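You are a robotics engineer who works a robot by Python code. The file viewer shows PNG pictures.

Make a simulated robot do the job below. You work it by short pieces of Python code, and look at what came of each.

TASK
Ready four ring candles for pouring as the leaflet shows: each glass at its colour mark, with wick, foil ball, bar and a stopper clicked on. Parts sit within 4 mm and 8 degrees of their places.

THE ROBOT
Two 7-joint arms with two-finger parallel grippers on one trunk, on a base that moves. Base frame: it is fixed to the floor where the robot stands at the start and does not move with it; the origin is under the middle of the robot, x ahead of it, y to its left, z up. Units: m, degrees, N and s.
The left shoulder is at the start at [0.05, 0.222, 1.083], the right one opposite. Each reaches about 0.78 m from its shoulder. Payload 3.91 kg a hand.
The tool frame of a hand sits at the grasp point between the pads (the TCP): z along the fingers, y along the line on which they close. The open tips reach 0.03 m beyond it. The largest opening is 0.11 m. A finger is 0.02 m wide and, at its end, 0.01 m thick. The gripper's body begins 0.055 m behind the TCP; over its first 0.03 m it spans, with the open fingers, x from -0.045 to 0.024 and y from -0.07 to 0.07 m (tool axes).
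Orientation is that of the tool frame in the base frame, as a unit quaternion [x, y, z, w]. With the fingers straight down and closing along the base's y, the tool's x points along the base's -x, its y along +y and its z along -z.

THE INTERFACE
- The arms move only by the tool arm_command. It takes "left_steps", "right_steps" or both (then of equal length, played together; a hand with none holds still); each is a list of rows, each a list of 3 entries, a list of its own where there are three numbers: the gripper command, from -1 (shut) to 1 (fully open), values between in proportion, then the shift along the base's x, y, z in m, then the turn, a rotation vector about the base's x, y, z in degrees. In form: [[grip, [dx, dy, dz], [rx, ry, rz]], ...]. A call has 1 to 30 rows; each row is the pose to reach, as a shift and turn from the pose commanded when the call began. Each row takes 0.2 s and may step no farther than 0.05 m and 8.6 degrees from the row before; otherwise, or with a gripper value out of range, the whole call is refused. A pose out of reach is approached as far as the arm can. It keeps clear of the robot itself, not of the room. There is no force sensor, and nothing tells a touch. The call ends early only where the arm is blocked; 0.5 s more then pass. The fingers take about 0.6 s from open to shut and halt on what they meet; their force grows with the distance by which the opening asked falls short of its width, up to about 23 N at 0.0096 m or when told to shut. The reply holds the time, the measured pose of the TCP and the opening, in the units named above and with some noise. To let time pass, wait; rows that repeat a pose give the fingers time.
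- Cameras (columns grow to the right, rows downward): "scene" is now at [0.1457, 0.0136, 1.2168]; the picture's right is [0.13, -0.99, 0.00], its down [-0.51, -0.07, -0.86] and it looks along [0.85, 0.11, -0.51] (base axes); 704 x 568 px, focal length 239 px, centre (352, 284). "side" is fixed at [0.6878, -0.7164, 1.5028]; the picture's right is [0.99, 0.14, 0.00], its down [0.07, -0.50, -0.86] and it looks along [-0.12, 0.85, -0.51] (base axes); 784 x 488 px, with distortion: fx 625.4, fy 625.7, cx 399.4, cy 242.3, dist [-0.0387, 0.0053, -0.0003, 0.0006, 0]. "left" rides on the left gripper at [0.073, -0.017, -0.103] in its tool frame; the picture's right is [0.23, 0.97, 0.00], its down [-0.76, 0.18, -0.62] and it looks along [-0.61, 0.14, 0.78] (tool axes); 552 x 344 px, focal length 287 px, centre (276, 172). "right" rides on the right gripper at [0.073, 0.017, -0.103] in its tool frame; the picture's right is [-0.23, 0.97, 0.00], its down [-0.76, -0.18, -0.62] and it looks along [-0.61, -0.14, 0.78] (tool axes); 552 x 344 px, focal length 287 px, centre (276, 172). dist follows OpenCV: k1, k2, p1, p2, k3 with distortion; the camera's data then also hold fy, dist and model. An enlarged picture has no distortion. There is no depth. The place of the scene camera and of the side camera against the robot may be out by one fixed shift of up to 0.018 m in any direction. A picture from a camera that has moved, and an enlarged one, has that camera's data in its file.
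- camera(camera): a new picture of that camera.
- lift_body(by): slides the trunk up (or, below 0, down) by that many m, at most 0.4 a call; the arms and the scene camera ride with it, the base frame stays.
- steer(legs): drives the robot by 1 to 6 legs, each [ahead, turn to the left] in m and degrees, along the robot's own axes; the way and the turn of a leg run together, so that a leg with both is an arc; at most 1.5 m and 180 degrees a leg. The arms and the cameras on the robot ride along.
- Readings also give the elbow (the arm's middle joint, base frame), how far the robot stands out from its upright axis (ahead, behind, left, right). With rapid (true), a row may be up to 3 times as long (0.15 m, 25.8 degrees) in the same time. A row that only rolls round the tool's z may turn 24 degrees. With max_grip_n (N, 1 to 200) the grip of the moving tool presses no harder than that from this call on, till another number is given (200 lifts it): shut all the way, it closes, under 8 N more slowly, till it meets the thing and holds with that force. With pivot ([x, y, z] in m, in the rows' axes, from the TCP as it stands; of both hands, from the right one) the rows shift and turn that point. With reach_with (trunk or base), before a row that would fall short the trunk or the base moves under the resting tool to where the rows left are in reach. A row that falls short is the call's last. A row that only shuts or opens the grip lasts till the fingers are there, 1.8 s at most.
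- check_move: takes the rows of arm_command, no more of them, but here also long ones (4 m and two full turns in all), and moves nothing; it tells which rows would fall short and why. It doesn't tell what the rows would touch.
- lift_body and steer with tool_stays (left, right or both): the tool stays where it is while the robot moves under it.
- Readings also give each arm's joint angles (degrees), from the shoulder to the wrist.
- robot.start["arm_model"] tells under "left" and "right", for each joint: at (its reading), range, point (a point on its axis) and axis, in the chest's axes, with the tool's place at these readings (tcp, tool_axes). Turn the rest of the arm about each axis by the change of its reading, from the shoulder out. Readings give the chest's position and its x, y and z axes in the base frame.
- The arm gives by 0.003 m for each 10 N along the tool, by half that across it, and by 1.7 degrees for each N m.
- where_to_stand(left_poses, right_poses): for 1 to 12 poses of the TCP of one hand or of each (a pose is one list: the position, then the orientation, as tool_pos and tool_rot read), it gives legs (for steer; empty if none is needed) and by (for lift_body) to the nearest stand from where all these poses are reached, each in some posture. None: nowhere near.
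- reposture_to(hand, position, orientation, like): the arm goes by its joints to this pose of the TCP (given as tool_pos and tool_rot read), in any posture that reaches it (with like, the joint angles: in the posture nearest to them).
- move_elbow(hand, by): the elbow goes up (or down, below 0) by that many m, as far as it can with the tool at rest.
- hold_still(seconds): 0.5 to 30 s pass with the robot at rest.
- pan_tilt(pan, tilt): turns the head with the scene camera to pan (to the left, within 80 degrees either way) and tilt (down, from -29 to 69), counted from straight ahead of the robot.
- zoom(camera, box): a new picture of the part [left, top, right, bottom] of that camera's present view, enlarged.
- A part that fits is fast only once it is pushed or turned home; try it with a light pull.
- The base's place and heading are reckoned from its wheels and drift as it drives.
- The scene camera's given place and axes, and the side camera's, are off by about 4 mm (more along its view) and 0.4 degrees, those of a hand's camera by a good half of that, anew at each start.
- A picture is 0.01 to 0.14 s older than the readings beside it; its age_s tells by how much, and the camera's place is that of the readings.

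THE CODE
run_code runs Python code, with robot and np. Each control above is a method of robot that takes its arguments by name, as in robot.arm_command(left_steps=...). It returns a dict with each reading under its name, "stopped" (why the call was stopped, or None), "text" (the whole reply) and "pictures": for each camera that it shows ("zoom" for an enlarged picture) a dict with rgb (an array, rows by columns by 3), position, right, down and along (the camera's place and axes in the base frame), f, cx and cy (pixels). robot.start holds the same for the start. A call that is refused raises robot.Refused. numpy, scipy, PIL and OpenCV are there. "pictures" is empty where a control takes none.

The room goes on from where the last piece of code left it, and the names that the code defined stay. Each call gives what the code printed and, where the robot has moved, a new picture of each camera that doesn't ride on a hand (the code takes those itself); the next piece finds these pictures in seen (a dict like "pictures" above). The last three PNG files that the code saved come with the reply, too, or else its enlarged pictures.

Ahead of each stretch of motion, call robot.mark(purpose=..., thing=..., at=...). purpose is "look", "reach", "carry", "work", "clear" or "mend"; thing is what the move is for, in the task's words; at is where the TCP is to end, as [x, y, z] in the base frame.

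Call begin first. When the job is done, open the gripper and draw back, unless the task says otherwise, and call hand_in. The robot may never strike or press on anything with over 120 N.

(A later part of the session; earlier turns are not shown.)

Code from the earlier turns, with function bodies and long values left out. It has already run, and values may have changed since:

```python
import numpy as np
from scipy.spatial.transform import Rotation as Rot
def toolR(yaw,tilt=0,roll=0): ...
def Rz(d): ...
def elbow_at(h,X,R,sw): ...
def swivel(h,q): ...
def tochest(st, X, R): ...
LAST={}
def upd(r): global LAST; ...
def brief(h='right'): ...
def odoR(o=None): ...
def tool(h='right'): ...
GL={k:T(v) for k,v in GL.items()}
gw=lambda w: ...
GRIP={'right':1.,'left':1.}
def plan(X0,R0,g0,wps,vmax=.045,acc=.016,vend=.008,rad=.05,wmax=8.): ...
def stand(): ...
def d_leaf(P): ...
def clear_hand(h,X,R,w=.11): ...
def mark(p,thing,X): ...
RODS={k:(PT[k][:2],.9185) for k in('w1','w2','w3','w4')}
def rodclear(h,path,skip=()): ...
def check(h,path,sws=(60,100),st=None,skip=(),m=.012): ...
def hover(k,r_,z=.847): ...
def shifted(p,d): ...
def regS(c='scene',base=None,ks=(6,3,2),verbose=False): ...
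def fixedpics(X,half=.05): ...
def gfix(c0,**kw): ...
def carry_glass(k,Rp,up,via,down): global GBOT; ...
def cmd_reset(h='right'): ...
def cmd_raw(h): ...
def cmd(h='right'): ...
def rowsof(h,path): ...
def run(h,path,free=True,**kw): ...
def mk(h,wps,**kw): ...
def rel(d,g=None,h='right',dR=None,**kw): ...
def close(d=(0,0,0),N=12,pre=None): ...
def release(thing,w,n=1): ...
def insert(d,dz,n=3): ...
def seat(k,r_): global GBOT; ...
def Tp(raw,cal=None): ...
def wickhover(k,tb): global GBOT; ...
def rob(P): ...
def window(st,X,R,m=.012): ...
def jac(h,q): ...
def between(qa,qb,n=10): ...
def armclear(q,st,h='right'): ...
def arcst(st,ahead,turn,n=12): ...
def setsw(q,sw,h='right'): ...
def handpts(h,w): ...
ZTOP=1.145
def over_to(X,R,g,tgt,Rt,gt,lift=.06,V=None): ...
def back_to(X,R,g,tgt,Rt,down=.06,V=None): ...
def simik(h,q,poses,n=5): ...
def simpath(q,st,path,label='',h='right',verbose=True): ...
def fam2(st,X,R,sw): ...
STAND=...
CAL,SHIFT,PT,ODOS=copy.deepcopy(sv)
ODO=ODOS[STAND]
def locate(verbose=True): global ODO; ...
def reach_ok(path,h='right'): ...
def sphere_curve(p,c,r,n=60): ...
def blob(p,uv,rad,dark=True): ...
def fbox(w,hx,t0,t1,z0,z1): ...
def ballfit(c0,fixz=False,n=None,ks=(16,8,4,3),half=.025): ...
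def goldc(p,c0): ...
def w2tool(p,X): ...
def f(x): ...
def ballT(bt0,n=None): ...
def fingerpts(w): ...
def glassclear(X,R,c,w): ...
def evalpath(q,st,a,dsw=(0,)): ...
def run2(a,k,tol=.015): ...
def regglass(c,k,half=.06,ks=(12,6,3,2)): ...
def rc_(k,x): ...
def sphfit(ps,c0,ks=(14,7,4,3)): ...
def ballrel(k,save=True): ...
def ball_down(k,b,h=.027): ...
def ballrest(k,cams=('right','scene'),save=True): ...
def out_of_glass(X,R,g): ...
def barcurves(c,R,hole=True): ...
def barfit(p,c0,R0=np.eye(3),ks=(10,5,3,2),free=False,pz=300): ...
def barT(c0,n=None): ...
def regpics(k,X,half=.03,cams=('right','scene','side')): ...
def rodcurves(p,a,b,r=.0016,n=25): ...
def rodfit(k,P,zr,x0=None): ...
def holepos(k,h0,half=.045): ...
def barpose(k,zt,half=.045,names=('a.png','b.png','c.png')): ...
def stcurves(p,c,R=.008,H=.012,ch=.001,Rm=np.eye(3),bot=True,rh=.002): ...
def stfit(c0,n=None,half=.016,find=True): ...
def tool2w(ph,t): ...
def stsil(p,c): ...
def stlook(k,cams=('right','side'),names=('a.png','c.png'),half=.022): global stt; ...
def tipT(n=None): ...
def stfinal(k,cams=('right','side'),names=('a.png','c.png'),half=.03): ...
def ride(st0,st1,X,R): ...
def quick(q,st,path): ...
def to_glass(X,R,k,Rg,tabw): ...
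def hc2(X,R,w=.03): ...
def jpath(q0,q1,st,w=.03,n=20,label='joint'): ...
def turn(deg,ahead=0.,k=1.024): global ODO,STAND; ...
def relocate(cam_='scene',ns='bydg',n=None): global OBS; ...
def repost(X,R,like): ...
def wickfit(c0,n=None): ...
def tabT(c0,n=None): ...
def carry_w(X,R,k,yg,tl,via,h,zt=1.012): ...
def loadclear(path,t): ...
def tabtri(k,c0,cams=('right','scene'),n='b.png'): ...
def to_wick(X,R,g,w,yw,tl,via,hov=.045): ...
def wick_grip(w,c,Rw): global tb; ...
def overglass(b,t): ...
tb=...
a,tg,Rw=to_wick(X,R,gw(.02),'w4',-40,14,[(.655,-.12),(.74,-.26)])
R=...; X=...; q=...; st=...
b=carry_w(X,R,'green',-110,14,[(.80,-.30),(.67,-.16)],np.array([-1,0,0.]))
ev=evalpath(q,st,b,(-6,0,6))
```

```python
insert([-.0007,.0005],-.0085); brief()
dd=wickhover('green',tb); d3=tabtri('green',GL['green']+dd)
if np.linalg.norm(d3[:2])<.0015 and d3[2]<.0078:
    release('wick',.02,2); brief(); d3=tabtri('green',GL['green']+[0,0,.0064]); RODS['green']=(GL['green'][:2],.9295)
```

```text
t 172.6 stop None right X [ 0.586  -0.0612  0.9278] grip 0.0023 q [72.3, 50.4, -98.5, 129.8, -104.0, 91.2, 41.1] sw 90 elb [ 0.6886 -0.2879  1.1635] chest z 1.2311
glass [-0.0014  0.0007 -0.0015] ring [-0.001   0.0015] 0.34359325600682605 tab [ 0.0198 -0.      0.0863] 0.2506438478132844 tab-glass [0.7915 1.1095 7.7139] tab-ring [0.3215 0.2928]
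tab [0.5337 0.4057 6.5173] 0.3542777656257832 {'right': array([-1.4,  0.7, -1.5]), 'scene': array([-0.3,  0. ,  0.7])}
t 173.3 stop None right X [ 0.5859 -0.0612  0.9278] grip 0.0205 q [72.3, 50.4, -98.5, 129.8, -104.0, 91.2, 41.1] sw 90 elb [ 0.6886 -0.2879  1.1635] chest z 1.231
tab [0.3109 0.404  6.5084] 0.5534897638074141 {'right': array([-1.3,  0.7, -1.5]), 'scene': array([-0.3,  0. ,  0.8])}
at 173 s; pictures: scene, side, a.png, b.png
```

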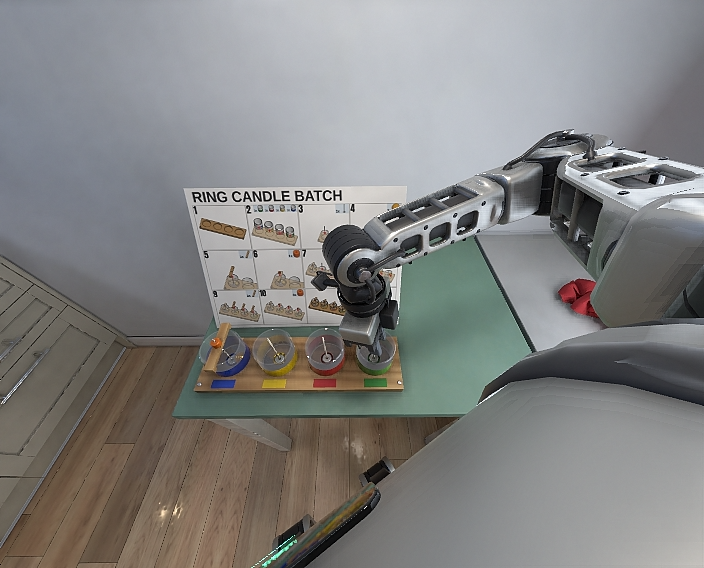

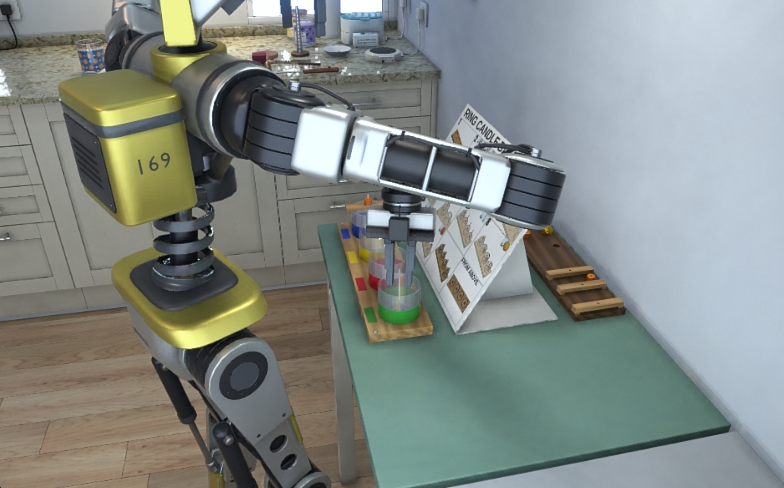

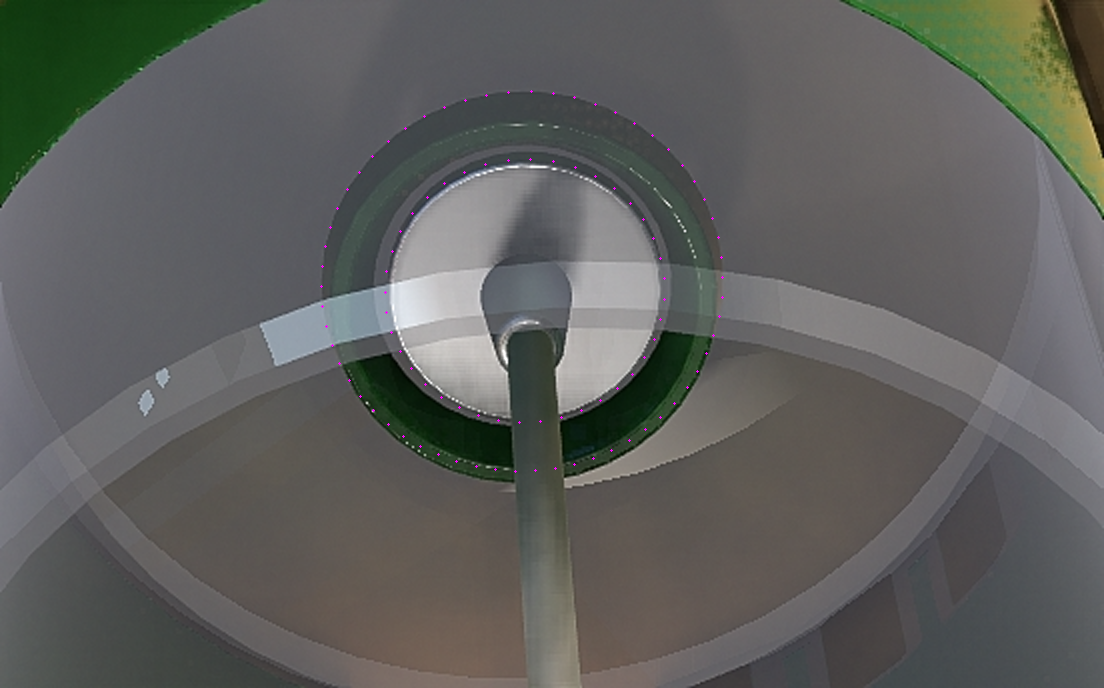

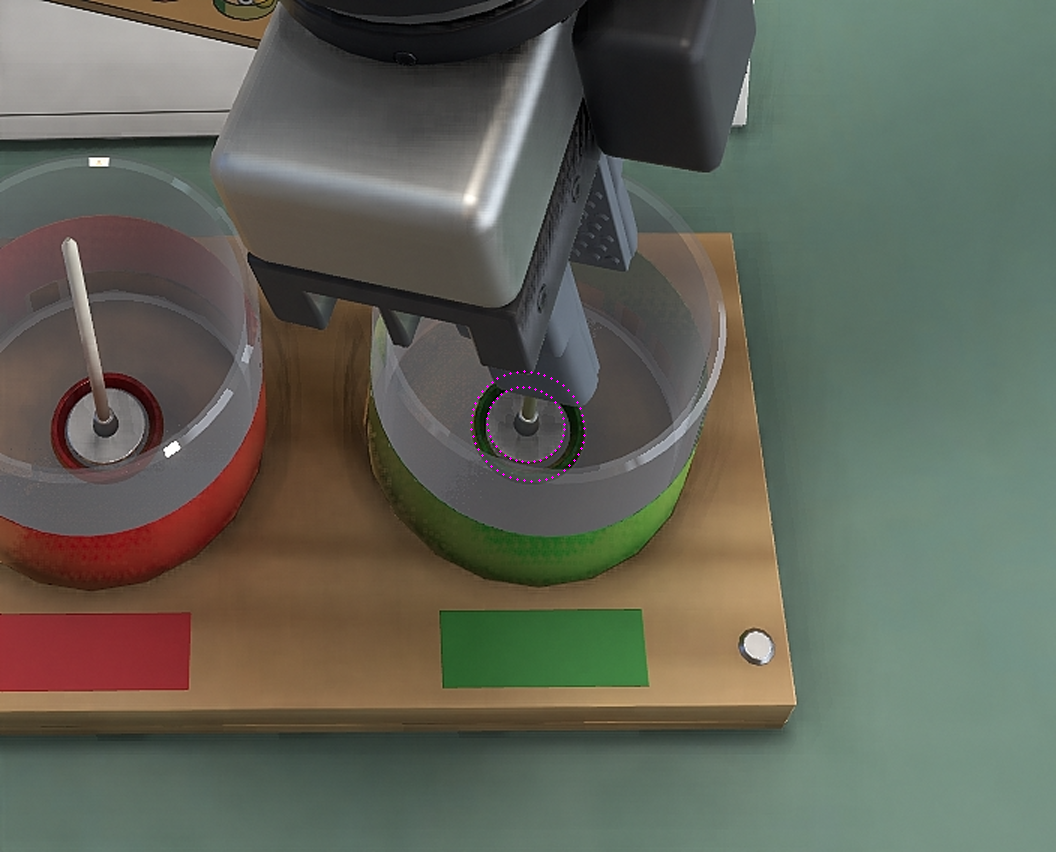

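```python
def shoulder(st): return np.array([.05,-.2222,0])@Rz(st[2]).T+[st[0],st[1],st[3]]
def geo_clear(st,X,R,sw):
    x,r=tochest(st,X,R); E=elbow_at('right',x,r,sw)
    if E is None: return -1,None
    bk=lambda p:p@Rz(st[2]).T+[st[0],st[1],st[3]]; S=shoulder(st); Ew=bk(E); Wr=X-R[:,2]*.19; t=np.linspace(0,1,15)[:,None]
    Q=np.r_[S+t*(Ew-S),Ew+t*(Wr-Ew)]; rr=np.r_[np.full(15,.055),np.linspace(.055,.043,15)]; rr[14]=.068
    return min((d_leaf(Q)-rr).min(),(1.02-Q[:,0]-rr).min()),E
parts={'ball2':((.957,.146,.867),toolR(-12)),'ball3':((.958,.196,.867),toolR(-12)),'ball4':((.956,.245,.867),toolR(-12)),
       'bar3':((.933,-.012,.866),toolR(-90)),'bar2':((.933,-.0615,.866),toolR(-90)),'bar1':((.933,-.123,.866),toolR(-90)),
       'st2':((.911,.146,.863),toolR(-90)),'st3':((.911,.195,.863),toolR(-90)),'stx':((.964,-.0385,.863),toolR(-12))}
for c in((.26,-.026),(.27,0.0),(.26,.02)):
    print('centre',c,'leg',round(np.hypot(.5-c[0],.25-c[1]),3))
    for n,(X_,R_) in parts.items():
        o=[]
        for H in(30,40,50,60,70,80,90,100):
            st_=(c[0],c[1],H,1.236); cl=[geo_clear(st_,np.array(X_),R_,sw)[0] for sw in range(-10,101,5)]; ok=[sw for sw,x in zip(range(-10,101,5),cl) if x>.012]
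            o.append('%d: %5.0f %s'%(H,max(cl)*1000,'<=%d'%max(ok) if ok else '    '))
        print('  %-6s'%n,' | '.join(o))
```

```text
centre (0.26, -0.026) leg 0.366
  ball2  30: -1000      | 40: -1000      | 50: -1000      | 60:    10      | 70:    20 <=55 | 80:    20 <=60 | 90:    20 <=60 | 100:    20 <=55
  ball3  30: -1000      | 40: -1000      | 50: -1000      | 60: -1000      | 70:    14 <=30 | 80:    19 <=55 | 90:    19 <=55 | 100:    19 <=50
  ball4  30: -1000      | 40: -1000      | 50: -1000      | 60: -1000      | 70:   -22      | 80:    12 <=20 | 90:    21 <=45 | 100:    21 <=45
  bar3   30:   -22      | 40:     5      | 50:    18 <=35 | 60:    26 <=45 | 70:    30 <=50 | 80:    31 <=45 | 90:    29 <=40 | 100:    24 <=30
  bar2   30:   -10      | 40:     9      | 50:    20 <=40 | 60:    27 <=45 | 70:    30 <=45 | 80:    31 <=40 | 90:    27 <=35 | 100:    21 <=20
  bar1   30:     4      | 40:    14 <=80 | 50:    21 <=90 | 60:    26 <=75 | 70:    29 <=55 | 80:    28 <=35 | 90:    23 <=25 | 100:    15 <=0
  st2    30: -1000      | 40: -1000      | 50:   -10      | 60:     4      | 70:    12 <=25 | 80:    15 <=40 | 90:    16 <=35 | 100:    13 <=20
  st3    30: -1000      | 40: -1000      | 50:   -35      | 60:    -5      | 70:     7      | 80:    13 <=25 | 90:    14 <=30 | 100:    12     
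  stx    30: -1000      | 40:     1      | 50:    13 <=40 | 60:    13 <=50 | 70:    13 <=55 | 80:    13 <=50 | 90:    13 <=45 | 100:    13 <=35
centre (0.27, 0.0) leg 0.34
  ball2  30: -1000      | 40: -1000      | 50:     0      | 60:    20 <=55 | 70:    20 <=65 | 80:    20 <=65 | 90:    20 <=60 | 100:    20 <=55
  ball3  30: -1000      | 40: -1000      | 50: -1000      | 60:    10      | 70:    19 <=60 | 80:    19 <=65 | 90:    19 <=65 | 100:    19 <=60
  ball4  30: -1000      | 40: -1000      | 50: -1000      | 60: -1000      | 70:    14 <=30 | 80:    21 <=60 | 90:    21 <=60 | 100:    21 <=55
  bar3   30:    -7      | 40:    12 <=20 | 50:    23 <=45 | 60:    31 <=50 | 70:    34 <=50 | 80:    34 <=50 | 90:    32 <=40 | 100:    27 <=30
  bar2   30:     0      | 40:    15 <=25 | 50:    25 <=45 | 60:    31 <=45 | 70:    33 <=45 | 80:    33 <=40 | 90:    30 <=35 | 100:    23 <=20
  bar1   30:     7      | 40:    17 <=75 | 50:    25 <=80 | 60:    30 <=65 | 70:    32 <=50 | 80:    30 <=35 | 90:    25 <=25 | 100:    16 <=5
  st2    30: -1000      | 40:   -20      | 50:     0      | 60:    12      | 70:    17 <=45 | 80:    20 <=45 | 90:    19 <=40 | 100:    17 <=35
  st3    30: -1000      | 40: -1000      | 50:   -11      | 60:     5      | 70:    14 <=40 | 80:    18 <=50 | 90:    18 <=45 | 100:    16 <=35
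  stx    30:   -23      | 40:    13 <=20 | 50:    13 <=50 | 60:    13 <=55 | 70:    13 <=55 | 80:    13 <=55 | 90:    13 <=45 | 100:    13 <=35
centre (0.26, 0.02) leg 0.332
  ball2  30: -1000      | 40: -1000      | 50:    -1      | 60:    20 <=50 | 70:    20 <=60 | 80:    20 <=60 | 90:    20 <=60 | 100:    20 <=50
  ball3  30: -1000      | 40: -1000      | 50: -1000      | 60:     9      | 70:    19 <=55 | 80:    19 <=60 | 90:    19 <=60 | 100:    19 <=55
  ball4  30: -1000      | 40: -1000      | 50: -1000      | 60: -1000      | 70:    13 <=30 | 80:    21 <=55 | 90:    21 <=55 | 100:    21 <=50
  bar3   30:   -10      | 40:     9      | 50:    20 <=40 | 60:    27 <=45 | 70:    31 <=45 | 80:    31 <=40 | 90:    28 <=35 | 100:    22 <=20
  bar2   30:    -4      | 40:    11      | 50:    21 <=35 | 60:    27 <=40 | 70:    30 <=40 | 80:    29 <=35 | 90:    25 <=25 | 100:    17 <=10
  bar1   30:    -0      | 40:    12      | 50:    20 <=45 | 60:    25 <=45 | 70:    27 <=35 | 80:    25 <=25 | 90:    19 <=10 | 100:     7     
  st2    30: -1000      | 40:   -20      | 50:    -1      | 60:    10      | 70:    15 <=35 | 80:    17 <=40 | 90:    17 <=35 | 100:    14 <=20
  st3    30: -1000      | 40: -1000      | 50:   -11      | 60:     4      | 70:    13 <=25 | 80:    16 <=40 | 90:    16 <=35 | 100:    14 <=25
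  stx    30: -1000      | 40:     8      | 50:    13 <=40 | 60:    13 <=50 | 70:    13 <=50 | 80:    13 <=45 | 90:    13 <=40 | 100:    13 <=25
at 173 s; pictures: none, as the robot has not moved
```

```python
BALLS={'ball2':np.array([.957,.146,.8467]),'ball3':np.array([.958,.196,.8467]),'ball4':np.array([.956,.245,.8467])}
Rb=toolR(-12); BT=np.array([-.006,0,.0215])
st0=stand(); q0=np.array(LAST['right_joint angles']); X,R=cmd(); Xl=X+[0,0,.075]
ql=simik('right',q0,[tochest(st0,X+[0,0,z],R) for z in(.025,.05,.075)])[-1]; print(np.round(ql),swivel('right',ql))
def to_tray(X,R,g,tgt,Rt,gt,lift=0,V=None,top=None):
    V=np.array([.68,X[1]*.5+tgt[1]*.5,1.135]) if V is None else V
    w=[(X+[0,0,lift],R,g,.03)] if lift else []
    return plan(X,R,g,w+[(V,None,None,.1),(np.array([min(tgt[0],.945),tgt[1],ZTOP]) if top is None else top,Rt,gt,.06),(np.array(tgt),Rt,gt)],vend=.006)
for bn,H in(('ball2',70),('ball2',76),('ball3',76),('ball3',80),('ball4',86),('ball4',92)):
    st1=(st0[0],st0[1],H,st0[3]); Xr,Rr=ride(st0,st1,Xl,R); tg=BALLS[bn]-Rb@BT
    a=to_tray(Xr,Rr,gw(.02),tg,Rb,gw(.036)); print(bn,H,Xr)
    simpath(ql,st1,a,' in')
    qs=simik('right',ql,[tochest(st1,X_,R_) for X_,R_,g in a]); print('   sw',[round(swivel('right',q_)) for q_ in qs]); print('   J3',[round(q_[2]) for q_ in qs]); print('   z ',[round(X_[2]*100) for X_,R_,g in a])
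```

```text
[ 81.  51. -91. 134. -90.  98.  43.] 91.64415033587356
ball2 70 [0.5284 0.1606 1.0008]
 in        n19 arm -0.000(r18) 0.026 hand 0.021 0.018 lim 3(J6 r6) sing 6 err 0.000 sw 71..104 end 71 [  65.   71.  -92.   55.  -82.   64. -115.]
   sw [91, 91, 92, 94, 96, 98, 100, 101, 102, 103, 104, 100, 94, 88, 83, 78, 74, 72, 71]
   J3 [-90, -88, -85, -82, -79, -78, -77, -77, -77, -77, -78, -80, -83, -85, -88, -90, -91, -91, -92]
   z  [101, 103, 106, 109, 111, 113, 114, 114, 114, 114, 114, 110, 106, 102, 97, 93, 90, 88, 87]
ball2 76 [0.5074 0.1877 1.0008]
 in        n19 arm 0.011(r18) 0.026 hand 0.023 0.018 lim 3(J6 r6) sing 0 err 0.000 sw 62..105 end 62 [  68.   80. -101.   60.  -75.   59. -116.]
   sw [91, 91, 92, 94, 96, 99, 101, 102, 103, 104, 105, 101, 94, 87, 80, 73, 67, 64, 62]
   J3 [-90, -88, -85, -82, -79, -78, -77, -77, -77, -77, -77, -80, -84, -89, -93, -97, -99, -101, -101]
   z  [101, 103, 106, 108, 111, 112, 113, 114, 114, 114, 114, 111, 107, 102, 98, 93, 90, 88, 87]
ball3 76 [0.5074 0.1877 1.0008]
 in        n19 arm -0.000(r18) 0.025 hand 0.022 0.017 lim 3(J6 r6) sing 3 err 0.000 sw 69..105 end 69 [  64.   71.  -92.   50.  -79.   64. -115.]
   sw [91, 91, 92, 94, 96, 98, 100, 101, 102, 104, 105, 101, 95, 89, 82, 77, 72, 70, 69]
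   J3 [-90, -88, -85, -82, -80, -78, -78, -78, -78, -78, -78, -80, -82, -85, -88, -90, -91, -92, -92]
   z  [101, 103, 106, 108, 111, 112, 113, 114, 114, 114, 114, 111, 107, 102, 98, 93, 90, 88, 87]
ball3 80 [0.4918 0.2045 1.0008]
 in        n19 arm 0.008(r18) 0.025 hand 0.022 0.017 lim 3(J6 r6) sing 1 err 0.000 sw 62..106 end 62 [  66.   78.  -99.   54.  -74.   61. -116.]
   sw [91, 91, 92, 94, 96, 98, 100, 102, 103, 104, 106, 102, 95, 88, 80, 73, 68, 64, 62]
   J3 [-90, -88, -85, -82, -80, -78, -77, -77, -77, -77, -77, -79, -83, -87, -92, -95, -97, -99, -99]
   z  [101, 103, 106, 108, 110, 112, 113, 114, 114, 114, 114, 111, 107, 102, 98, 94, 90, 88, 87]
ball4 86 [0.4664 0.2276 1.0008]
 in        n20 arm 0.005(r19) 0.027 hand 0.022 0.019 lim 3(J6 r7) sing 0 err 0.000 sw 59..107 end 59 [  64.   78. -100.   48.  -69.   61. -117.]
   sw [91, 91, 91, 93, 95, 98, 100, 102, 103, 104, 106, 107, 102, 94, 86, 78, 71, 65, 61, 59]
   J3 [-90, -88, -86, -83, -81, -79, -78, -77, -77, -77, -76, -76, -79, -84, -88, -93, -96, -99, -100, -100]
   z  [101, 103, 105, 107, 110, 111, 113, 114, 114, 114, 114, 114, 111, 106, 102, 98, 93, 90, 88, 87]
ball4 92 [0.4387 0.2479 1.0008]
 in        n20 arm 0.013(r19) 0.027 hand 0.022 0.019 lim 2(J6 r7) sing 0 err 0.000 sw 49..108 end 49 [  73.   86. -117.   51.  -59.   56. -120.]
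   sw [91, 91, 91, 93, 95, 98, 100, 102, 104, 105, 106, 108, 104, 96, 87, 78, 68, 59, 52, 49]
   J3 [-90, -89, -86, -83, -81, -79, -77, -76, -76, -76, -75, -74, -77, -85, -92, -100, -107, -113, -116, -117]
   z  [101, 103, 105, 107, 109, 111, 112, 113, 114, 114, 114, 114, 111, 107, 102, 98, 94, 90, 88, 87]
at 173 s; pictures: none, as the robot has not moved
```

```python
Rg=toolR(-90,15)
def hovball(k,z=.912): return np.r_[GL[k][:2]+[0,-.021],z]-Rg@BT
def up_back(X,R,g,end,Re,V=None):
    return plan(X,R,g,[(np.array([min(X[0],.945),X[1],ZTOP+.005]),R,None,.06)]+([(V,None,None,.1)] if V is not None else [])+[(end,Re,None)],vend=.02)
def sim_ball(q,st,X,R,bn,k,Hp,Hk,dsw,verbose=True,carry=None):
    st1=(st[0],st[1],Hp,st[3]); X,R=ride(st,st1,X,R); tg=BALLS[bn]-Rb@BT; top=np.array([.945,tg[1],ZTOP])
    V=np.array([.68,X[1]*.5+tg[1]*.5,1.135])
    a=plan(X,R,gw(.03),[(V,None,None,.1),(top,Rb,gw(.036))],vend=.02); q,_,_=simpath(q,st1,a,' to top')
    if dsw: q=setsw(q,swivel('right',q)+dsw)
    q,_,_=simpath(q,st1,plan(top,Rb,gw(.036),[(np.r_[tg[:2],.97],Rb,None),(tg,Rb,None)]),' down')
    st2=(st[0],st[1],Hk,st[3]); hv=hovball(k)
    if Hk==Hp:
        q,_,_=simpath(q,st1,plan(tg,Rb,-.6,[(top+[0,0,.005],Rb,None,.06),(np.array([.69,hv[1]+.06,1.14]),None,None,.1),(hv+[0,0,.06],Rg,None,.03),(hv,Rg,None)]),' back')
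    else:
        C=np.array([.66,.22,1.13]) if carry is None else carry; Rc=toolR(-90+(Hp-Hk),15)
        q,_,_=simpath(q,st1,up_back(tg,Rb,-.6,C,Rc),' carry'); Xc,Rc=ride(st1,st2,C,Rc); print('    after turn',Xc)
        q,_,_=simpath(q,st2,plan(Xc,Rc,-.6,[(hv+[0,0,.075],Rg,None,.04),(hv,Rg,None)]),' hover')
    lo=hv+[0,.004,-.05]; q,_,_=simpath(q,st2,plan(hv,Rg,-.6,[(lo,Rg,None)])+plan(lo,Rg,-.6,[(lo+[0,0,.115],Rg,None)]),' in/out')
    return q,st2,lo+[0,0,.115],Rg
for seq in([('ball4','red',90,48,-22),('ball3','yellow',77,77,0),('ball2','green',77,28,0)],[('ball2','yellow',72,72,-28),('ball3','red',80,48,0),('ball4','green',90,28,0)]):
    s=(ql,st0,Xl,R); print('=====')
    for bn,k,Hp,Hk,dsw in seq:
        print(bn,k); s=sim_ball(*s,bn,k,Hp,Hk,dsw)
```

```text
=====
ball4 red
 to top    n14 arm 0.076(r9) 0.032 hand 0.021 0.024 lim 2(J6 r8) sing 2 err 0.000 sw 91..111 end 111 [  97.   92.  -73.   61. -102.  111. -111.]
 down      n9 arm 0.002(r8) 0.027 hand 0.028 0.019 lim 19(J6 r0) sing 1 err 0.000 sw 65..86 end 65 [  24.   83.  -54.   50.  -75.   63. -117.]
 carry     n14 arm 0.014(r0) 0.027 hand 0.021 0.019 lim 15(J4 r13) sing 0 err 0.000 sw 65..83 end 69 [ 19. 118. -15. 129. -69.  93. -13.]
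    after turn [ 0.722  -0.1118  1.13  ]
 hover     n9 arm 0.151(r8) 0.221 hand 0.071 0.238 lim 0(J2 r6) sing 25 err 0.000 sw 46..69 end 49 [-65. 147.  33. 132. -89.  55.  43.]
 in/out    n8 arm 0.134(r2) 0.219 hand 0.053 0.364 lim 0(J1 r0) sing 52 err 0.035 sw 44..52 end 52 [-54. 142.  37. 136. -77.  63.  36.]
ball3 yellow
 to top    n12 arm 0.093(r7) 0.032 hand 0.022 0.024 lim 6(J6 r7) sing 3 err 0.000 sw 54..99 end 81 [ -28.  106.   27.   63.  -76.   95. -110.]
 down      n9 arm 0.033(r8) 0.014 hand 0.029 0.017 lim 0(J1 r6) sing 13 err 0.075 sw -23..80 end -23 [ -66.  147.  -37.   76.   38.   44. -172.]
 back      n20 arm 0.056(r1) 0.014 hand 0.026 0.017 lim 0(J1 r0) sing 38 err 0.067 sw 4..32 end 25 [-48. 147.   1. 137. -84.  31.  51.]
 in/out    n8 arm 0.138(r2) 0.254 hand 0.052 0.364 lim 0(J2 r2) sing 51 err 0.000 sw 24..34 end 34 [-31. 141.   1. 141. -70.  44.  38.]
ball2 green
 to top    n12 arm 0.172(r11) 0.032 hand 0.021 0.024 lim 3(J4 r0) sing 19 err 0.000 sw 36..73 end 73 [   3.  109.  -11.   70.  -69.   90. -113.]
 down      n9 arm -0.024(r8) 0.026 hand 0.028 0.018 lim 27(J6 r0) sing 2 err 0.000 sw 72..90 end 90 [   8.   73.  -18.   61. -100.   74. -115.]
 carry     n14 arm -0.011(r0) 0.026 hand 0.021 0.018 lim 7(J2 r13) sing 0 err 0.000 sw 42..88 end 42 [-15. 140.  10. 121. -57.  72. -28.]
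    after turn [ 0.7082 -0.1676  1.13  ]
 hover     n9 arm 0.166(r8) 0.261 hand 0.080 0.251 lim 0(J2 r2) sing 51 err 0.015 sw 36..54 end 52 [-66. 147.  37. 133. -93.  61.  28.]
 in/out    n8 arm 0.146(r2) 0.261 hand 0.055 0.365 lim 0(J1 r0) sing 55 err 0.052 sw 47..57 end 57 [-60. 145.  45. 136. -82.  68.  25.]
=====
ball2 yellow
 to top    n12 arm 0.056(r0) 0.032 hand 0.022 0.024 lim 3(J6 r6) sing 3 err 0.000 sw 91..106 end 106 [  97.   80.  -77.   67.  -97.  109. -110.]
 down      n9 arm 0.022(r8) 0.026 hand 0.028 0.018 lim 0(J3 r1) sing 10 err 0.000 sw 44..85 end 44 [  96.   68. -144.   57.  -56.   52. -120.]
 back      n20 arm 0.032(r0) 0.026 hand 0.026 0.018 lim 0(J3 r19) sing 8 err 0.000 sw 47..95 end 61 [ 114.   58. -147.  133.  -93.   65.   49.]
 in/out    n8 arm 0.097(r2) 0.180 hand 0.052 0.364 lim 0(J3 r0) sing 27 err 0.000 sw 56..67 end 67 [ 126.   63. -144.  137.  -82.   75.   46.]
ball3 red
 to top    n12 arm 0.075(r7) 0.032 hand 0.020 0.024 lim 0(J6 r5) sing 1 err 0.000 sw 69..106 end 106 [ 111.   85.  -91.   65.  -97.  108. -110.]
 down      n9 arm 0.012(r8) 0.025 hand 0.029 0.017 lim 9(J6 r0) sing 2 err 0.000 sw 57..104 end 57 [  76.   77. -114.   54.  -68.   59. -117.]
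 carry     n14 arm 0.021(r0) 0.025 hand 0.020 0.017 lim 0(J6 r11) sing 0 err 0.000 sw 60..105 end 92 [114.  76. -99. 121. -77. 114.   3.]
    after turn [ 0.7297 -0.03    1.13  ]
 hover     n9 arm 0.067(r8) 0.196 hand 0.064 0.231 lim 3(J6 r0) sing 15 err 0.000 sw 79..91 end 79 [  87.   52. -115.  132. -100.   83.   40.]
 in/out    n8 arm 0.046(r2) 0.196 hand 0.053 0.364 lim 8(J4 r7) sing 37 err 0.000 sw 78..81 end 81 [  95.   53. -108.  136.  -88.   89.   40.]
ball4 green
 to top    n13 arm 0.067(r6) 0.032 hand 0.022 0.024 lim 0(J6 r7) sing 0 err 0.000 sw 82..112 end 112 [ 106.   92.  -81.   61. -103.  111. -112.]
 down      n9 arm 0.012(r8) 0.027 hand 0.028 0.019 lim 7(J6 r0) sing 1 err 0.000 sw 50..109 end 50 [  76.   83. -120.   50.  -60.   57. -119.]
 carry     n14 arm 0.022(r0) 0.027 hand 0.021 0.019 lim 0(J6 r9) sing 0 err 0.000 sw 55..110 end 95 [ 63.  97. -45. 133. -82. 115. -25.]
    after turn [ 0.6649 -0.265   1.13  ]
 hover     n10 arm 0.131(r9) 0.281 hand 0.080 0.290 lim 0(J6 r1) sing 1 err 0.001 sw 96..105 end 104 [  55.   48.  -80.  132. -113.  107.   19.]
 in/out    n8 arm 0.118(r2) 0.278 hand 0.055 0.365 lim 1(J6 r7) sing 42 err 0.000 sw 104..106 end 106 [  62.   47.  -73.  136. -100.  114.   24.]
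at 173 s; pictures: none, as the robot has not moved
```

```python
for c in((.26,-.026),(.268,0.0)):
  for zc in(1.236,1.15):
    for H in(24,32,40):
        st_=(c[0],c[1],H,zc); line='c%s z%.2f H%d '%(c,zc,H)
        for n in('bar1','bar2','bar3'):
            o=[]
            for tl in(0,15,30,40):
                R_=toolR(90,tl); X_=np.array(parts[n][0])+[0,0,-.018]-R_[:,2]*.018
                cl=[geo_clear(st_,X_,R_,sw)[0] for sw in range(50,111,10)]; i=int(np.argmax(cl)); o.append('%3.0f@%d'%(max(cl[i]*1000,-99),50+10*i))
            line+=' | '+n+' '+' '.join(o)
        print(line)
```

```text
c(0.26, -0.026) z1.24 H24  | bar1  -7@70  36@90  44@50  44@50 | bar2 -39@50 -17@80  22@90  36@90 | bar3 -99@50 -47@50 -24@100 -99@50
c(0.26, -0.026) z1.24 H32  | bar1   7@60  44@70  44@50  44@50 | bar2 -15@50  -0@70  36@90  44@50 | bar3 -21@50 -20@50  -3@100  18@90
c(0.26, -0.026) z1.24 H40  | bar1  14@50  44@50  44@50  44@50 | bar2  -3@50   7@50  41@90  44@50 | bar3  -5@50  -8@50   5@90  26@90
c(0.26, -0.026) z1.15 H24  | bar1   8@100  44@70  44@50  44@50 | bar2 -36@50   2@100  42@100  44@50 | bar3 -44@50 -38@100   4@100  27@100
c(0.26, -0.026) z1.15 H32  | bar1  16@100  44@50  44@50  44@50 | bar2 -22@50  12@100  44@70  44@50 | bar3 -28@50 -21@100  15@100  38@100
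c(0.26, -0.026) z1.15 H40  | bar1  20@100  44@50  44@50  44@50 | bar2 -13@50  17@100  44@70  44@50 | bar3 -16@50 -13@100  21@100  42@100
c(0.268, 0.0) z1.24 H24  | bar1  -3@60  37@90  44@50  44@50 | bar2 -25@50 -12@70  25@90  42@90 | bar3 -36@50 -30@50 -16@100   3@90
c(0.268, 0.0) z1.24 H32  | bar1   8@50  44@80  44@50  44@50 | bar2  -9@50   1@50  35@90  44@50 | bar3 -12@50 -14@50  -2@90  19@90
c(0.268, 0.0) z1.24 H40  | bar1  14@50  44@50  44@50  44@50 | bar2   0@50   8@50  39@90  44@50 | bar3   0@50  -5@50   4@90  24@90
c(0.268, 0.0) z1.15 H24  | bar1   8@100  44@70  44@50  44@50 | bar2 -30@50   4@100  42@100  44@50 | bar3 -36@50 -33@100   5@100  28@100
c(0.268, 0.0) z1.15 H32  | bar1  15@100  44@50  44@50  44@50 | bar2 -18@50  12@100  44@80  44@50 | bar3 -22@50 -20@100  14@100  36@100
c(0.268, 0.0) z1.15 H40  | bar1  18@100  44@50  44@50  44@50 | bar2 -10@50  15@100  44@70  44@50 | bar3 -11@50 -14@50  18@100  39@100
at 173 s; pictures: none, as the robot has not moved
```

```python
def lean(R,az,ang): return Rot.from_rotvec(np.radians(ang)*np.array([np.sin(np.radians(az)),-np.cos(np.radians(az)),0])).as_matrix()@R
def yawof(R): return np.degrees(np.arctan2(-R[1,0],-R[0,0]))
def path_in(X,R,g,tg,Rt,gt,hov=0.,lift=0.):
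    top=np.array([min(tg[0],.945),tg[1],ZTOP]); V=np.array([.69,X[1]*.4+tg[1]*.6,1.135]); ym=yawof(R)*.55+yawof(Rt)*.45
    w=[(X+[0,0,lift],R,g,.03)] if lift else []
    return plan(X,R,g,w+[(V,lean(toolR(ym),70,8),None,.1),(top,lean(Rt,45,8),gt,.06),(np.r_[tg[:2],1.04],Rt,None,.03),(tg+[0,0,hov],Rt,None)],vend=.006)
def path_out(X,R,g,end,Re,direct):
    top=np.array([min(X[0],.945),X[1],ZTOP+.005]); w=[(np.r_[X[:2],1.04],R,None,.03),(top,lean(R,45,8),None,.06)]
    if direct: w+=[(np.array([.70,max(end[1]+.07,X[1]),1.135]),lean(toolR((yawof(R)+yawof(Re))/2),70,4),None,.1),(end+[0,0,.06],Re,None,.03),(end,Re,None)]
    else: w+=[(end,Re,None)]
    return plan(X,R,g,w,vend=.006 if direct else .02)
def sim_ball(q,st,X,R,bn,k,Hp,Hk,c):
    st1=(c[0],c[1],Hp,st[3]); X,R=ride(st,st1,X,R); tg=BALLS[bn]-Rb@BT
    q,_,_=simpath(q,st1,path_in(X,R,gw(.03),tg,Rb,gw(.036)),' in')
    st2=(c[0],c[1],Hk,st[3]); hv=hovball(k)
    if Hk==Hp: q,_,_=simpath(q,st1,path_out(tg,Rb,-.6,hv,Rg,True),' back')
    else:
        C=np.array([.68,.24,1.125]); Rc=toolR(-90+(Hp-Hk)*.8)
        q,_,_=simpath(q,st1,path_out(tg,Rb,-.6,C,Rc,False),' carry'); Xc,Rc=ride(st1,st2,C,Rc); print('    after turn',Xc)
        q,_,_=simpath(q,st2,plan(Xc,Rc,-.6,[(hv+[.01,0,.07],Rg,None,.04),(hv,Rg,None)]),' hover')
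    lo=hv+[0,.004,-.05]; q,_,_=simpath(q,st2,plan(hv,Rg,-.6,[(lo,Rg,None)])+plan(lo,Rg,-.6,[(lo+[0,0,.115],Rg,None)]),' in/out')
    return q,st2,lo+[0,0,.115],Rg
for s0 in(92,80,72):
    s=(setsw(ql,s0),st0,Xl,R); print('=====',s0,np.round(s[0]))
    for bn,k,Hp,Hk in[('ball4','red',88,42),('ball3','yellow',72,72),('ball2','green',72,24)]:
        print(bn,k); s=sim_ball(*s,bn,k,Hp,Hk,(.263,-.001))
```

```text
===== 92 [ 80.  51. -91. 134. -90.  99.  43.]
ball4 red
 in        n20 arm 0.016(r19) 0.027 hand 0.019 0.019 lim 3(J4 r3) sing 0 err 0.000 sw 53..106 end 53 [  71.   86. -112.   56.  -66.   56. -117.]
 carry     n14 arm 0.025(r0) 0.027 hand 0.020 0.019 lim 7(J6 r10) sing 1 err 0.000 sw 57..107 end 101 [ 96. 103. -76. 129. -78. 106. -12.]
    after turn [ 0.726  -0.1336  1.125 ]
 hover     n10 arm 0.046(r9) 0.211 hand 0.064 0.229 lim 4(J4 r4) sing 2 err 0.000 sw 91..99 end 91 [  72.   51.  -99.  132. -105.   94.   36.]
 in/out    n8 arm 0.034(r2) 0.209 hand 0.053 0.364 lim 8(J4 r7) sing 39 err 0.000 sw 90..92 end 92 [ 80.  51. -92. 136. -92. 100.  38.]
ball3 yellow
 in        n19 arm 0.000(r18) 0.025 hand 0.019 0.017 lim 5(J4 r2) sing 0 err 0.000 sw 71..103 end 71 [  64.   70.  -91.   54.  -82.   65. -114.]
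 back      n21 arm 0.010(r0) 0.025 hand 0.022 0.017 lim 2(J4 r17) sing 1 err 0.000 sw 73..104 end 84 [  70.   74.  -99.  138. -104.   86.   48.]
 in/out    n8 arm 0.021(r2) 0.165 hand 0.052 0.364 lim 2(J4 r7) sing 13 err 0.000 sw 81..88 end 88 [ 79.  77. -92. 142. -91.  94.  48.]
ball2 green
 in        n19 arm 0.011(r18) 0.026 hand 0.020 0.018 lim 0(J4 r1) sing 0 err 0.002 sw 64..104 end 64 [  69.   79. -102.   63.  -78.   60. -115.]
 carry     n14 arm 0.020(r0) 0.026 hand 0.019 0.018 lim 10(J6 r10) sing 0 err 0.000 sw 66..105 end 97 [ 97.  75. -81. 118. -81. 103. -12.]
    after turn [ 0.7211 -0.1496  1.125 ]
 hover     n9 arm 0.141(r8) 0.265 hand 0.070 0.235 lim 9(J4 r5) sing 16 err 0.000 sw 89..96 end 89 [  75.   49. -102.  133. -108.   94.   21.]
 in/out    n8 arm 0.123(r2) 0.277 hand 0.055 0.365 lim 7(J4 r7) sing 41 err 0.000 sw 89..90 end 90 [ 83.  49. -95. 137. -95. 100.  22.]
===== 80 [  97.   50. -109.  134.  -86.   87.   42.]
ball4 red
 in        n20 arm 0.019(r19) 0.027 hand 0.019 0.019 lim 3(J4 r3) sing 0 err 0.000 sw 49..114 end 49 [  91.   85. -135.   56.  -62.   55. -118.]
 carry     n14 arm 0.026(r0) 0.027 hand 0.020 0.019 lim 1(J6 r10) sing 2 err 0.000 sw 55..114 end 107 [119. 103. -96. 129. -80. 112. -11.]
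    after turn [ 0.726  -0.1336  1.125 ]
 hover     n10 arm 0.077(r9) 0.205 hand 0.064 0.229 lim 4(J4 r4) sing 2 err 0.000 sw 78..104 end 78 [  89.   47. -117.  132. -100.   82.   38.]
 in/out    n8 arm 0.054(r2) 0.205 hand 0.053 0.364 lim 8(J4 r7) sing 41 err 0.000 sw 76..79 end 79 [  98.   49. -111.  136.  -88.   88.   38.]
ball3 yellow
 in        n19 arm 0.011(r18) 0.025 hand 0.019 0.017 lim 5(J4 r2) sing 0 err 0.000 sw 60..102 end 60 [  78.   69. -114.   54.  -71.   60. -115.]
 back      n21 arm 0.021(r0) 0.025 hand 0.022 0.017 lim 2(J4 r17) sing 1 err 0.000 sw 62..102 end 77 [  91.   72. -121.  138. -102.   79.   49.]
 in/out    n8 arm 0.049(r2) 0.164 hand 0.052 0.364 lim 2(J4 r7) sing 15 err 0.000 sw 72..82 end 82 [ 100.   75. -115.  142.  -89.   89.   48.]
ball2 green
 in        n19 arm 0.019(r18) 0.026 hand 0.020 0.018 lim 0(J4 r1) sing 0 err 0.002 sw 56..108 end 56 [  86.   77. -124.   63.  -71.   56. -116.]
 carry     n14 arm 0.027(r0) 0.026 hand 0.019 0.018 lim 10(J6 r8) sing 0 err 0.000 sw 60..105 end 91 [ 117.   75. -103.  118.  -78.   98.  -13.]
    after turn [ 0.7211 -0.1496  1.125 ]
 hover     n9 arm 0.147(r8) 0.265 hand 0.070 0.235 lim 9(J4 r5) sing 16 err 0.000 sw 76..90 end 76 [  91.   44. -119.  133. -103.   82.   24.]
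 in/out    n8 arm 0.125(r2) 0.265 hand 0.055 0.365 lim 7(J4 r7) sing 44 err 0.000 sw 75..77 end 77 [ 100.   46. -113.  137.  -91.   88.   23.]
===== 72 [ 107.   47. -120.  134.  -83.   80.   42.]
ball4 red
 in        n20 arm 0.021(r19) 0.027 hand 0.019 0.019 lim 0(J3 r19) sing 0 err 0.000 sw 46..119 end 46 [ 100.   84. -147.   56.  -58.   53. -119.]
 carry     n14 arm 0.027(r0) 0.027 hand 0.020 0.019 lim 0(J6 r8) sing 2 err 0.000 sw 54..118 end 107 [122. 103. -98. 129. -81. 112. -11.]
    after turn [ 0.726  -0.1336  1.125 ]
 hover     n10 arm 0.082(r9) 0.205 hand 0.064 0.229 lim 4(J4 r4) sing 2 err 0.000 sw 76..105 end 76 [  91.   47. -119.  132. -100.   81.   38.]
 in/out    n8 arm 0.058(r2) 0.205 hand 0.053 0.364 lim 8(J4 r7) sing 41 err 0.000 sw 75..78 end 78 [  99.   49. -113.  136.  -87.   87.   38.]
ball3 yellow
 in        n19 arm 0.012(r18) 0.025 hand 0.019 0.017 lim 5(J4 r2) sing 0 err 0.000 sw 59..102 end 59 [  80.   69. -116.   54.  -70.   59. -115.]
 back      n21 arm 0.022(r0) 0.025 hand 0.022 0.017 lim 2(J4 r17) sing 1 err 0.000 sw 61..102 end 76 [  93.   72. -124.  138. -102.   79.   49.]
 in/out    n8 arm 0.052(r2) 0.164 hand 0.052 0.364 lim 2(J4 r7) sing 15 err 0.000 sw 71..81 end 81 [ 103.   75. -117.  142.  -89.   88.   48.]
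ball2 green
 in        n19 arm 0.019(r18) 0.026 hand 0.020 0.018 lim 0(J4 r1) sing 0 err 0.002 sw 56..109 end 56 [  87.   77. -126.   63.  -70.   56. -116.]
 carry     n14 arm 0.027(r0) 0.026 hand 0.019 0.018 lim 10(J6 r8) sing 0 err 0.000 sw 59..105 end 90 [ 119.   75. -105.  118.  -77.   97.  -13.]
    after turn [ 0.7211 -0.1496  1.125 ]
 hover     n9 arm 0.147(r8) 0.265 hand 0.070 0.235 lim 9(J4 r5) sing 16 err 0.000 sw 74..89 end 74 [  93.   44. -121.  133. -103.   81.   25.]
 in/out    n8 arm 0.125(r2) 0.264 hand 0.055 0.365 lim 7(J4 r7) sing 44 err 0.000 sw 73..76 end 76 [ 101.   46. -115.  137.  -90.   87.   23.]
at 173 s; pictures: none, as the robot has not moved
```

```python
for s0,H1 in((80,66),(74,66),(74,68)):
    s=(setsw(ql,s0),st0,Xl,R); print('=====',s0,np.round(s[0]),armclear(s[0],st0)[2]-armclear(ql,st0)[2])
    for bn,k,Hp,Hk in[('ball2','yellow',H1,H1),('ball3','red',80,40),('ball4','green',88,22)]:
        print(bn,k); s=sim_ball(*s,bn,k,Hp,Hk,(.266,-.002))
```

```text
===== 80 [  97.   50. -109.  134.  -86.   87.   42.] [0.0039 0.009  0.0522]
ball2 yellow
 in        n18 arm 0.011(r17) 0.026 hand 0.019 0.018 lim 6(J4 r2) sing 1 err 0.000 sw 62..101 end 62 [  79.   68. -112.   59.  -75.   60. -115.]
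 back      n21 arm 0.020(r0) 0.026 hand 0.022 0.018 lim 6(J4 r17) sing 7 err 0.000 sw 65..100 end 78 [  89.   62. -118.  134.  -99.   80.   49.]
 in/out    n8 arm 0.043(r2) 0.166 hand 0.052 0.364 lim 6(J4 r7) sing 25 err 0.000 sw 75..81 end 81 [  98.   65. -112.  138.  -87.   88.   48.]
ball3 red
 in        n19 arm 0.021(r18) 0.025 hand 0.021 0.017 lim 2(J4 r2) sing 1 err 0.000 sw 54..110 end 54 [  87.   81. -127.   61.  -68.   56. -115.]
 carry     n14 arm 0.029(r0) 0.025 hand 0.019 0.017 lim 6(J6 r9) sing 1 err 0.000 sw 58..110 end 98 [116.  88. -99. 124. -79. 104.  -5.]
    after turn [ 0.7387 -0.0827  1.125 ]
 hover     n9 arm 0.076(r8) 0.207 hand 0.054 0.219 lim 8(J4 r4) sing 3 err 0.000 sw 78..96 end 78 [  89.   44. -116.  131.  -99.   82.   38.]
 in/out    n8 arm 0.054(r2) 0.207 hand 0.053 0.364 lim 10(J4 r7) sing 44 err 0.000 sw 77..79 end 79 [  97.   46. -109.  134.  -88.   88.   37.]
ball4 green
 in        n20 arm 0.021(r19) 0.027 hand 0.019 0.019 lim 1(J4 r3) sing 0 err 0.000 sw 50..114 end 50 [  92.   85. -136.   57.  -62.   55. -117.]
 carry     n14 arm 0.027(r0) 0.027 hand 0.019 0.019 lim 1(J6 r10) sing 2 err 0.000 sw 56..114 end 106 [120. 102. -97. 129. -80. 111. -26.]
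    after turn [ 0.6555 -0.2818  1.125 ]
 hover     n10 arm 0.147(r9) 0.271 hand 0.080 0.294 lim 3(J4 r3) sing 0 err 0.000 sw 77..104 end 77 [  90.   42. -117.  131. -103.   84.   24.]
 in/out    n8 arm 0.126(r2) 0.269 hand 0.055 0.365 lim 9(J4 r7) sing 46 err 0.000 sw 77..78 end 78 [  98.   44. -111.  135.  -91.   89.   23.]
===== 74 [ 105.   47. -117.  134.  -84.   82.   42.] [0.0031 0.0166 0.0785]
ball2 yellow
 in        n18 arm 0.015(r17) 0.026 hand 0.019 0.018 lim 6(J4 r2) sing 1 err 0.000 sw 57..100 end 57 [  84.   67. -122.   59.  -71.   58. -115.]
 back      n21 arm 0.025(r0) 0.026 hand 0.022 0.018 lim 6(J4 r17) sing 7 err 0.000 sw 60..98 end 72 [  97.   60. -127.  134.  -97.   75.   49.]
 in/out    n8 arm 0.062(r2) 0.168 hand 0.052 0.364 lim 6(J4 r7) sing 27 err 0.000 sw 69..76 end 76 [ 107.   63. -122.  138.  -86.   83.   48.]
ball3 red
 in        n19 arm 0.024(r18) 0.025 hand 0.021 0.017 lim 2(J4 r2) sing 1 err 0.000 sw 51..113 end 51 [  95.   80. -138.   61.  -65.   54. -116.]
 carry     n14 arm 0.031(r0) 0.025 hand 0.019 0.017 lim 4(J6 r9) sing 1 err 0.000 sw 56..112 end 98 [ 127.   88. -110.  124.  -79.  104.   -5.]
    after turn [ 0.7387 -0.0827  1.125 ]
 hover     n9 arm 0.099(r8) 0.207 hand 0.054 0.219 lim 8(J4 r4) sing 3 err 0.000 sw 71..96 end 71 [  96.   41. -124.  131.  -97.   76.   39.]
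 in/out    n8 arm 0.073(r2) 0.207 hand 0.053 0.364 lim 10(J4 r7) sing 47 err 0.000 sw 70..73 end 73 [ 105.   43. -118.  134.  -85.   82.   37.]
ball4 green
 in        n20 arm 0.022(r19) 0.027 hand 0.019 0.019 lim 0(J3 r19) sing 0 err 0.000 sw 47..118 end 47 [ 101.   84. -147.   57.  -60.   53. -118.]
 carry     n14 arm 0.028(r0) 0.027 hand 0.019 0.019 lim 0(J6 r9) sing 3 err 0.000 sw 54..118 end 107 [123. 102. -99. 129. -80. 112. -26.]
    after turn [ 0.6555 -0.2818  1.125 ]
 hover     n10 arm 0.148(r9) 0.270 hand 0.080 0.294 lim 3(J4 r3) sing 0 err 0.000 sw 76..105 end 76 [  91.   41. -119.  131. -102.   82.   24.]
 in/out    n8 arm 0.126(r2) 0.267 hand 0.055 0.365 lim 9(J4 r7) sing 47 err 0.000 sw 75..77 end 77 [ 100.   43. -112.  135.  -90.   88.   23.]
===== 74 [ 105.   47. -117.  134.  -84.   82.   42.] [0.0031 0.0166 0.0785]
ball2 yellow
 in        n19 arm 0.018(r18) 0.026 hand 0.021 0.018 lim 5(J4 r2) sing 1 err 0.000 sw 56..103 end 56 [  86.   70. -124.   61.  -70.   57. -115.]
 back      n21 arm 0.027(r0) 0.026 hand 0.022 0.018 lim 5(J4 r17) sing 3 err 0.000 sw 59..101 end 73 [  97.   63. -128.  135.  -98.   75.   50.]
 in/out    n8 arm 0.061(r2) 0.165 hand 0.052 0.364 lim 5(J4 r7) sing 24 err 0.000 sw 69..77 end 77 [ 107.   66. -122.  139.  -86.   84.   48.]
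ball3 red
 in        n19 arm 0.024(r18) 0.025 hand 0.020 0.017 lim 1(J4 r2) sing 1 err 0.000 sw 51..113 end 51 [  95.   80. -138.   61.  -65.   54. -116.]
 carry     n14 arm 0.031(r0) 0.025 hand 0.019 0.017 lim 4(J6 r9) sing 1 err 0.000 sw 56..112 end 98 [ 127.   88. -110.  124.  -79.  104.   -5.]
    after turn [ 0.7387 -0.0827  1.125 ]
 hover     n9 arm 0.099(r8) 0.207 hand 0.054 0.219 lim 8(J4 r4) sing 3 err 0.000 sw 72..96 end 72 [  96.   41. -124.  131.  -97.   76.   39.]
 in/out    n8 arm 0.073(r2) 0.207 hand 0.053 0.364 lim 10(J4 r7) sing 46 err 0.000 sw 70..73 end 73 [ 104.   44. -118.  134.  -85.   82.   37.]
ball4 green
 in        n20 arm 0.022(r19) 0.027 hand 0.019 0.019 lim 0(J3 r19) sing 0 err 0.000 sw 47..118 end 47 [ 101.   84. -147.   57.  -60.   53. -118.]
 carry     n14 arm 0.028(r0) 0.027 hand 0.019 0.019 lim 0(J6 r9) sing 3 err 0.000 sw 54..118 end 107 [123. 102. -99. 129. -80. 112. -26.]
    after turn [ 0.6555 -0.2818  1.125 ]
 hover     n10 arm 0.148(r9) 0.270 hand 0.080 0.294 lim 3(J4 r3) sing 0 err 0.000 sw 76..105 end 76 [  91.   41. -119.  131. -102.   82.   24.]
 in/out    n8 arm 0.126(r2) 0.267 hand 0.055 0.365 lim 9(J4 r7) sing 47 err 0.000 sw 75..77 end 77 [ 100.   43. -112.  135.  -90.   88.   23.]
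at 173 s; pictures: none, as the robot has not moved
```

```python
def turn(deg,ahead=0.,k=1.02):
    global STAND,ODO
    h0=LAST['robot x, y, heading'][2]; r=upd(robot.steer(legs=[[0,float(deg/k)]]+([[ahead,0]] if ahead else []))); h1=LAST['robot x, y, heading'][2]
    o=ODO.copy(); c=np.r_[LAST['robot x, y, heading'][:2],0]; cw=odoR()@c+o[:3]
    o[3]+=np.radians(((h1-h0+180)%360-180)*(k-1)); STAND+=1; ODOS[STAND]=o; ODO=o; o[:3]=cw-odoR()@c
    cmd_reset(); print('turned',h1-h0,r['stopped'],'stand',np.round(stand(),4)); return r
def sweep_ok(H,w=None):
    st=stand(); X,R=tool(); q=LAST['right_joint angles']; w=LAST['right_grip_width'] if w is None else w; m=[]
    for s in arcst(st,0,H-st[2],16):
        Xr,Rr=ride(st,s,X,R); m.append([*clear_hand('right',Xr,Rr,w),*armclear(q,s)[:2],min(rodclear('right',[(Xr,Rr,gw(w))]).values())])
    m=np.array(m).min(0); print('sweep',np.round(m,3)); return m.min()>.022
X,R=cmd(); mark('clear','wick',X+[0,0,.075])
a=plan(X,R,GRIP['right'],[(X+[0,0,.075],R,None)],vmax=.035,acc=.012,vend=.02)
if check('right',a,sws=()) and run('right',a):
    tg=BALLS['ball2']-Rb@BT; mark('reach','foil ball',tg)
    upd(robot.move_elbow(hand='right',by=.07)); brief()
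    if sweep_ok(68): turn(68-stand()[2],.026); brief()
```

```text
rows 4 hand leaf 0.075 wall 0.351 | {'blue': 0.196, 'yellow': 0.12, 'red': 0.073, 'green': 0.008} | every row is in reach
t 175.8 stop None right X [ 0.5842 -0.06    0.9994] grip 0.0205 q [101.8, 48.5, -114.8, 134.8, -85.9, 83.4, 43.0] sw 76 elb [ 0.6983 -0.2774  1.2704] chest z 1.236
sweep [0.107 0.352 0.118 0.189 0.04 ]
turned 38.4 stopped in leg 2: the robot was blocked (the scanner: something stands in the base's way); the commanded pose is now the measured one stand [ 0.2667 -0.0106 68.4821  1.2344]
t 180.3 stop stopped in leg 2: the robot was blocked (the scanner: something stands in the base's way); the commanded pose is now the measured one right X [0.5393 0.1654 1.0006] grip 0.0205 q [101.7, 48.5, -114.6, 134.7, -85.9, 83.5, 43.0] sw 76 elb [0.7598 0.069  1.2707] chest z 1.2348
at 180 s; pictures: scene, side
```

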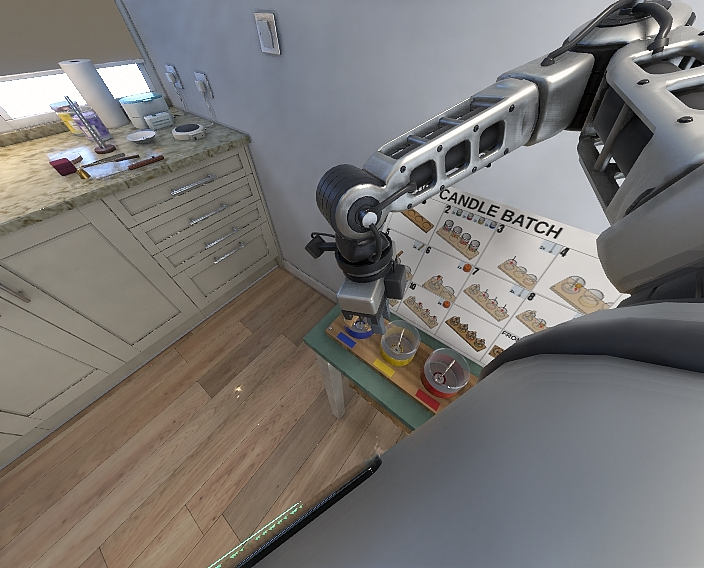

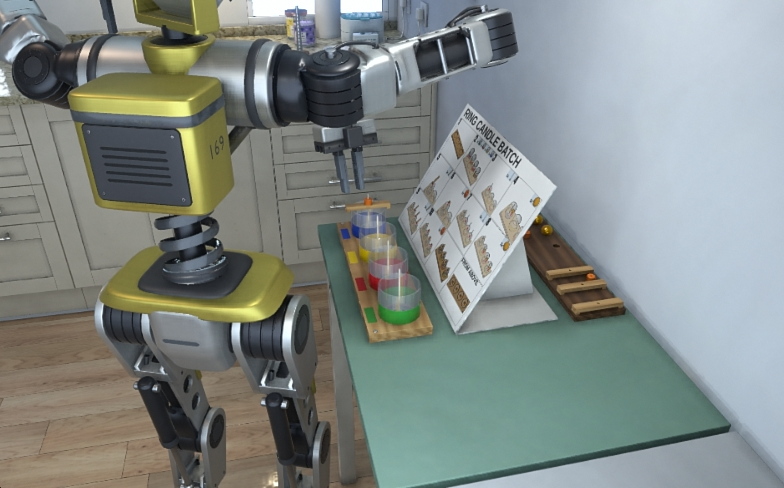

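```python
relocate(ns='byd',n='a.png'); print(LAST['stands out'])
st=stand(); q=np.array(LAST['right_joint angles']); X,R=cmd(); tg=BALLS['ball2']-Rb@BT
a=path_in(X,R,GRIP['right'],tg,Rb,gw(.036),hov=.03); q1,_,_=simpath(q,st,a,'in'); simpath(q1,st,plan(a[-1][0],Rb,gw(.036),[(tg,Rb,None)]),'down')
print(np.round(evalpath(q,st,a,(-6,0,6,12)),3)); check('right',a,sws=())
```

```text
{'b': np.float64(0.29), 'y': np.float64(0.44), 'd': np.float64(0.23)}
{'b': np.float64(0.23), 'y': np.float64(0.46), 'd': np.float64(0.13)}
odo [ 7.7656 -9.6218 -0.4853 37.8901] rms 0.2509575635835666 stand [ 0.266  -0.0124 68.2401  1.2343]
[0.478, 0.293, 0.495, 0.501]
in         n18 arm 0.033(r17) 0.026 hand 0.021 0.018 lim 5(J4 r2) sing 0 err 0.000 sw 62..102 end 62 [  88.   72. -120.   63.  -75.   62. -113.]
down       n2 arm 0.016(r1) 0.026 hand 0.065 0.018 lim 27(J3 r1) sing 20 err 0.000 sw 58..60 end 58 [  82.   69. -120.   59.  -71.   57. -115.]
[[ 0.026  0.187  4.611  0.    57.554 93.942 70.753]
 [ 0.026  0.176  4.609  0.    62.032 88.041 72.067]
 [ 0.026  0.173  4.608  0.    66.506 81.11  73.036]
 [ 0.024  0.175  4.606  0.    71.006 73.316 73.598]]
rows 18 hand leaf 0.021 wall 0.018 | {'blue': 0.079, 'yellow': 0.061, 'red': 0.127, 'green': 0.214} | every row is in reach
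at 180 s; pictures: scene, side, a.png
```

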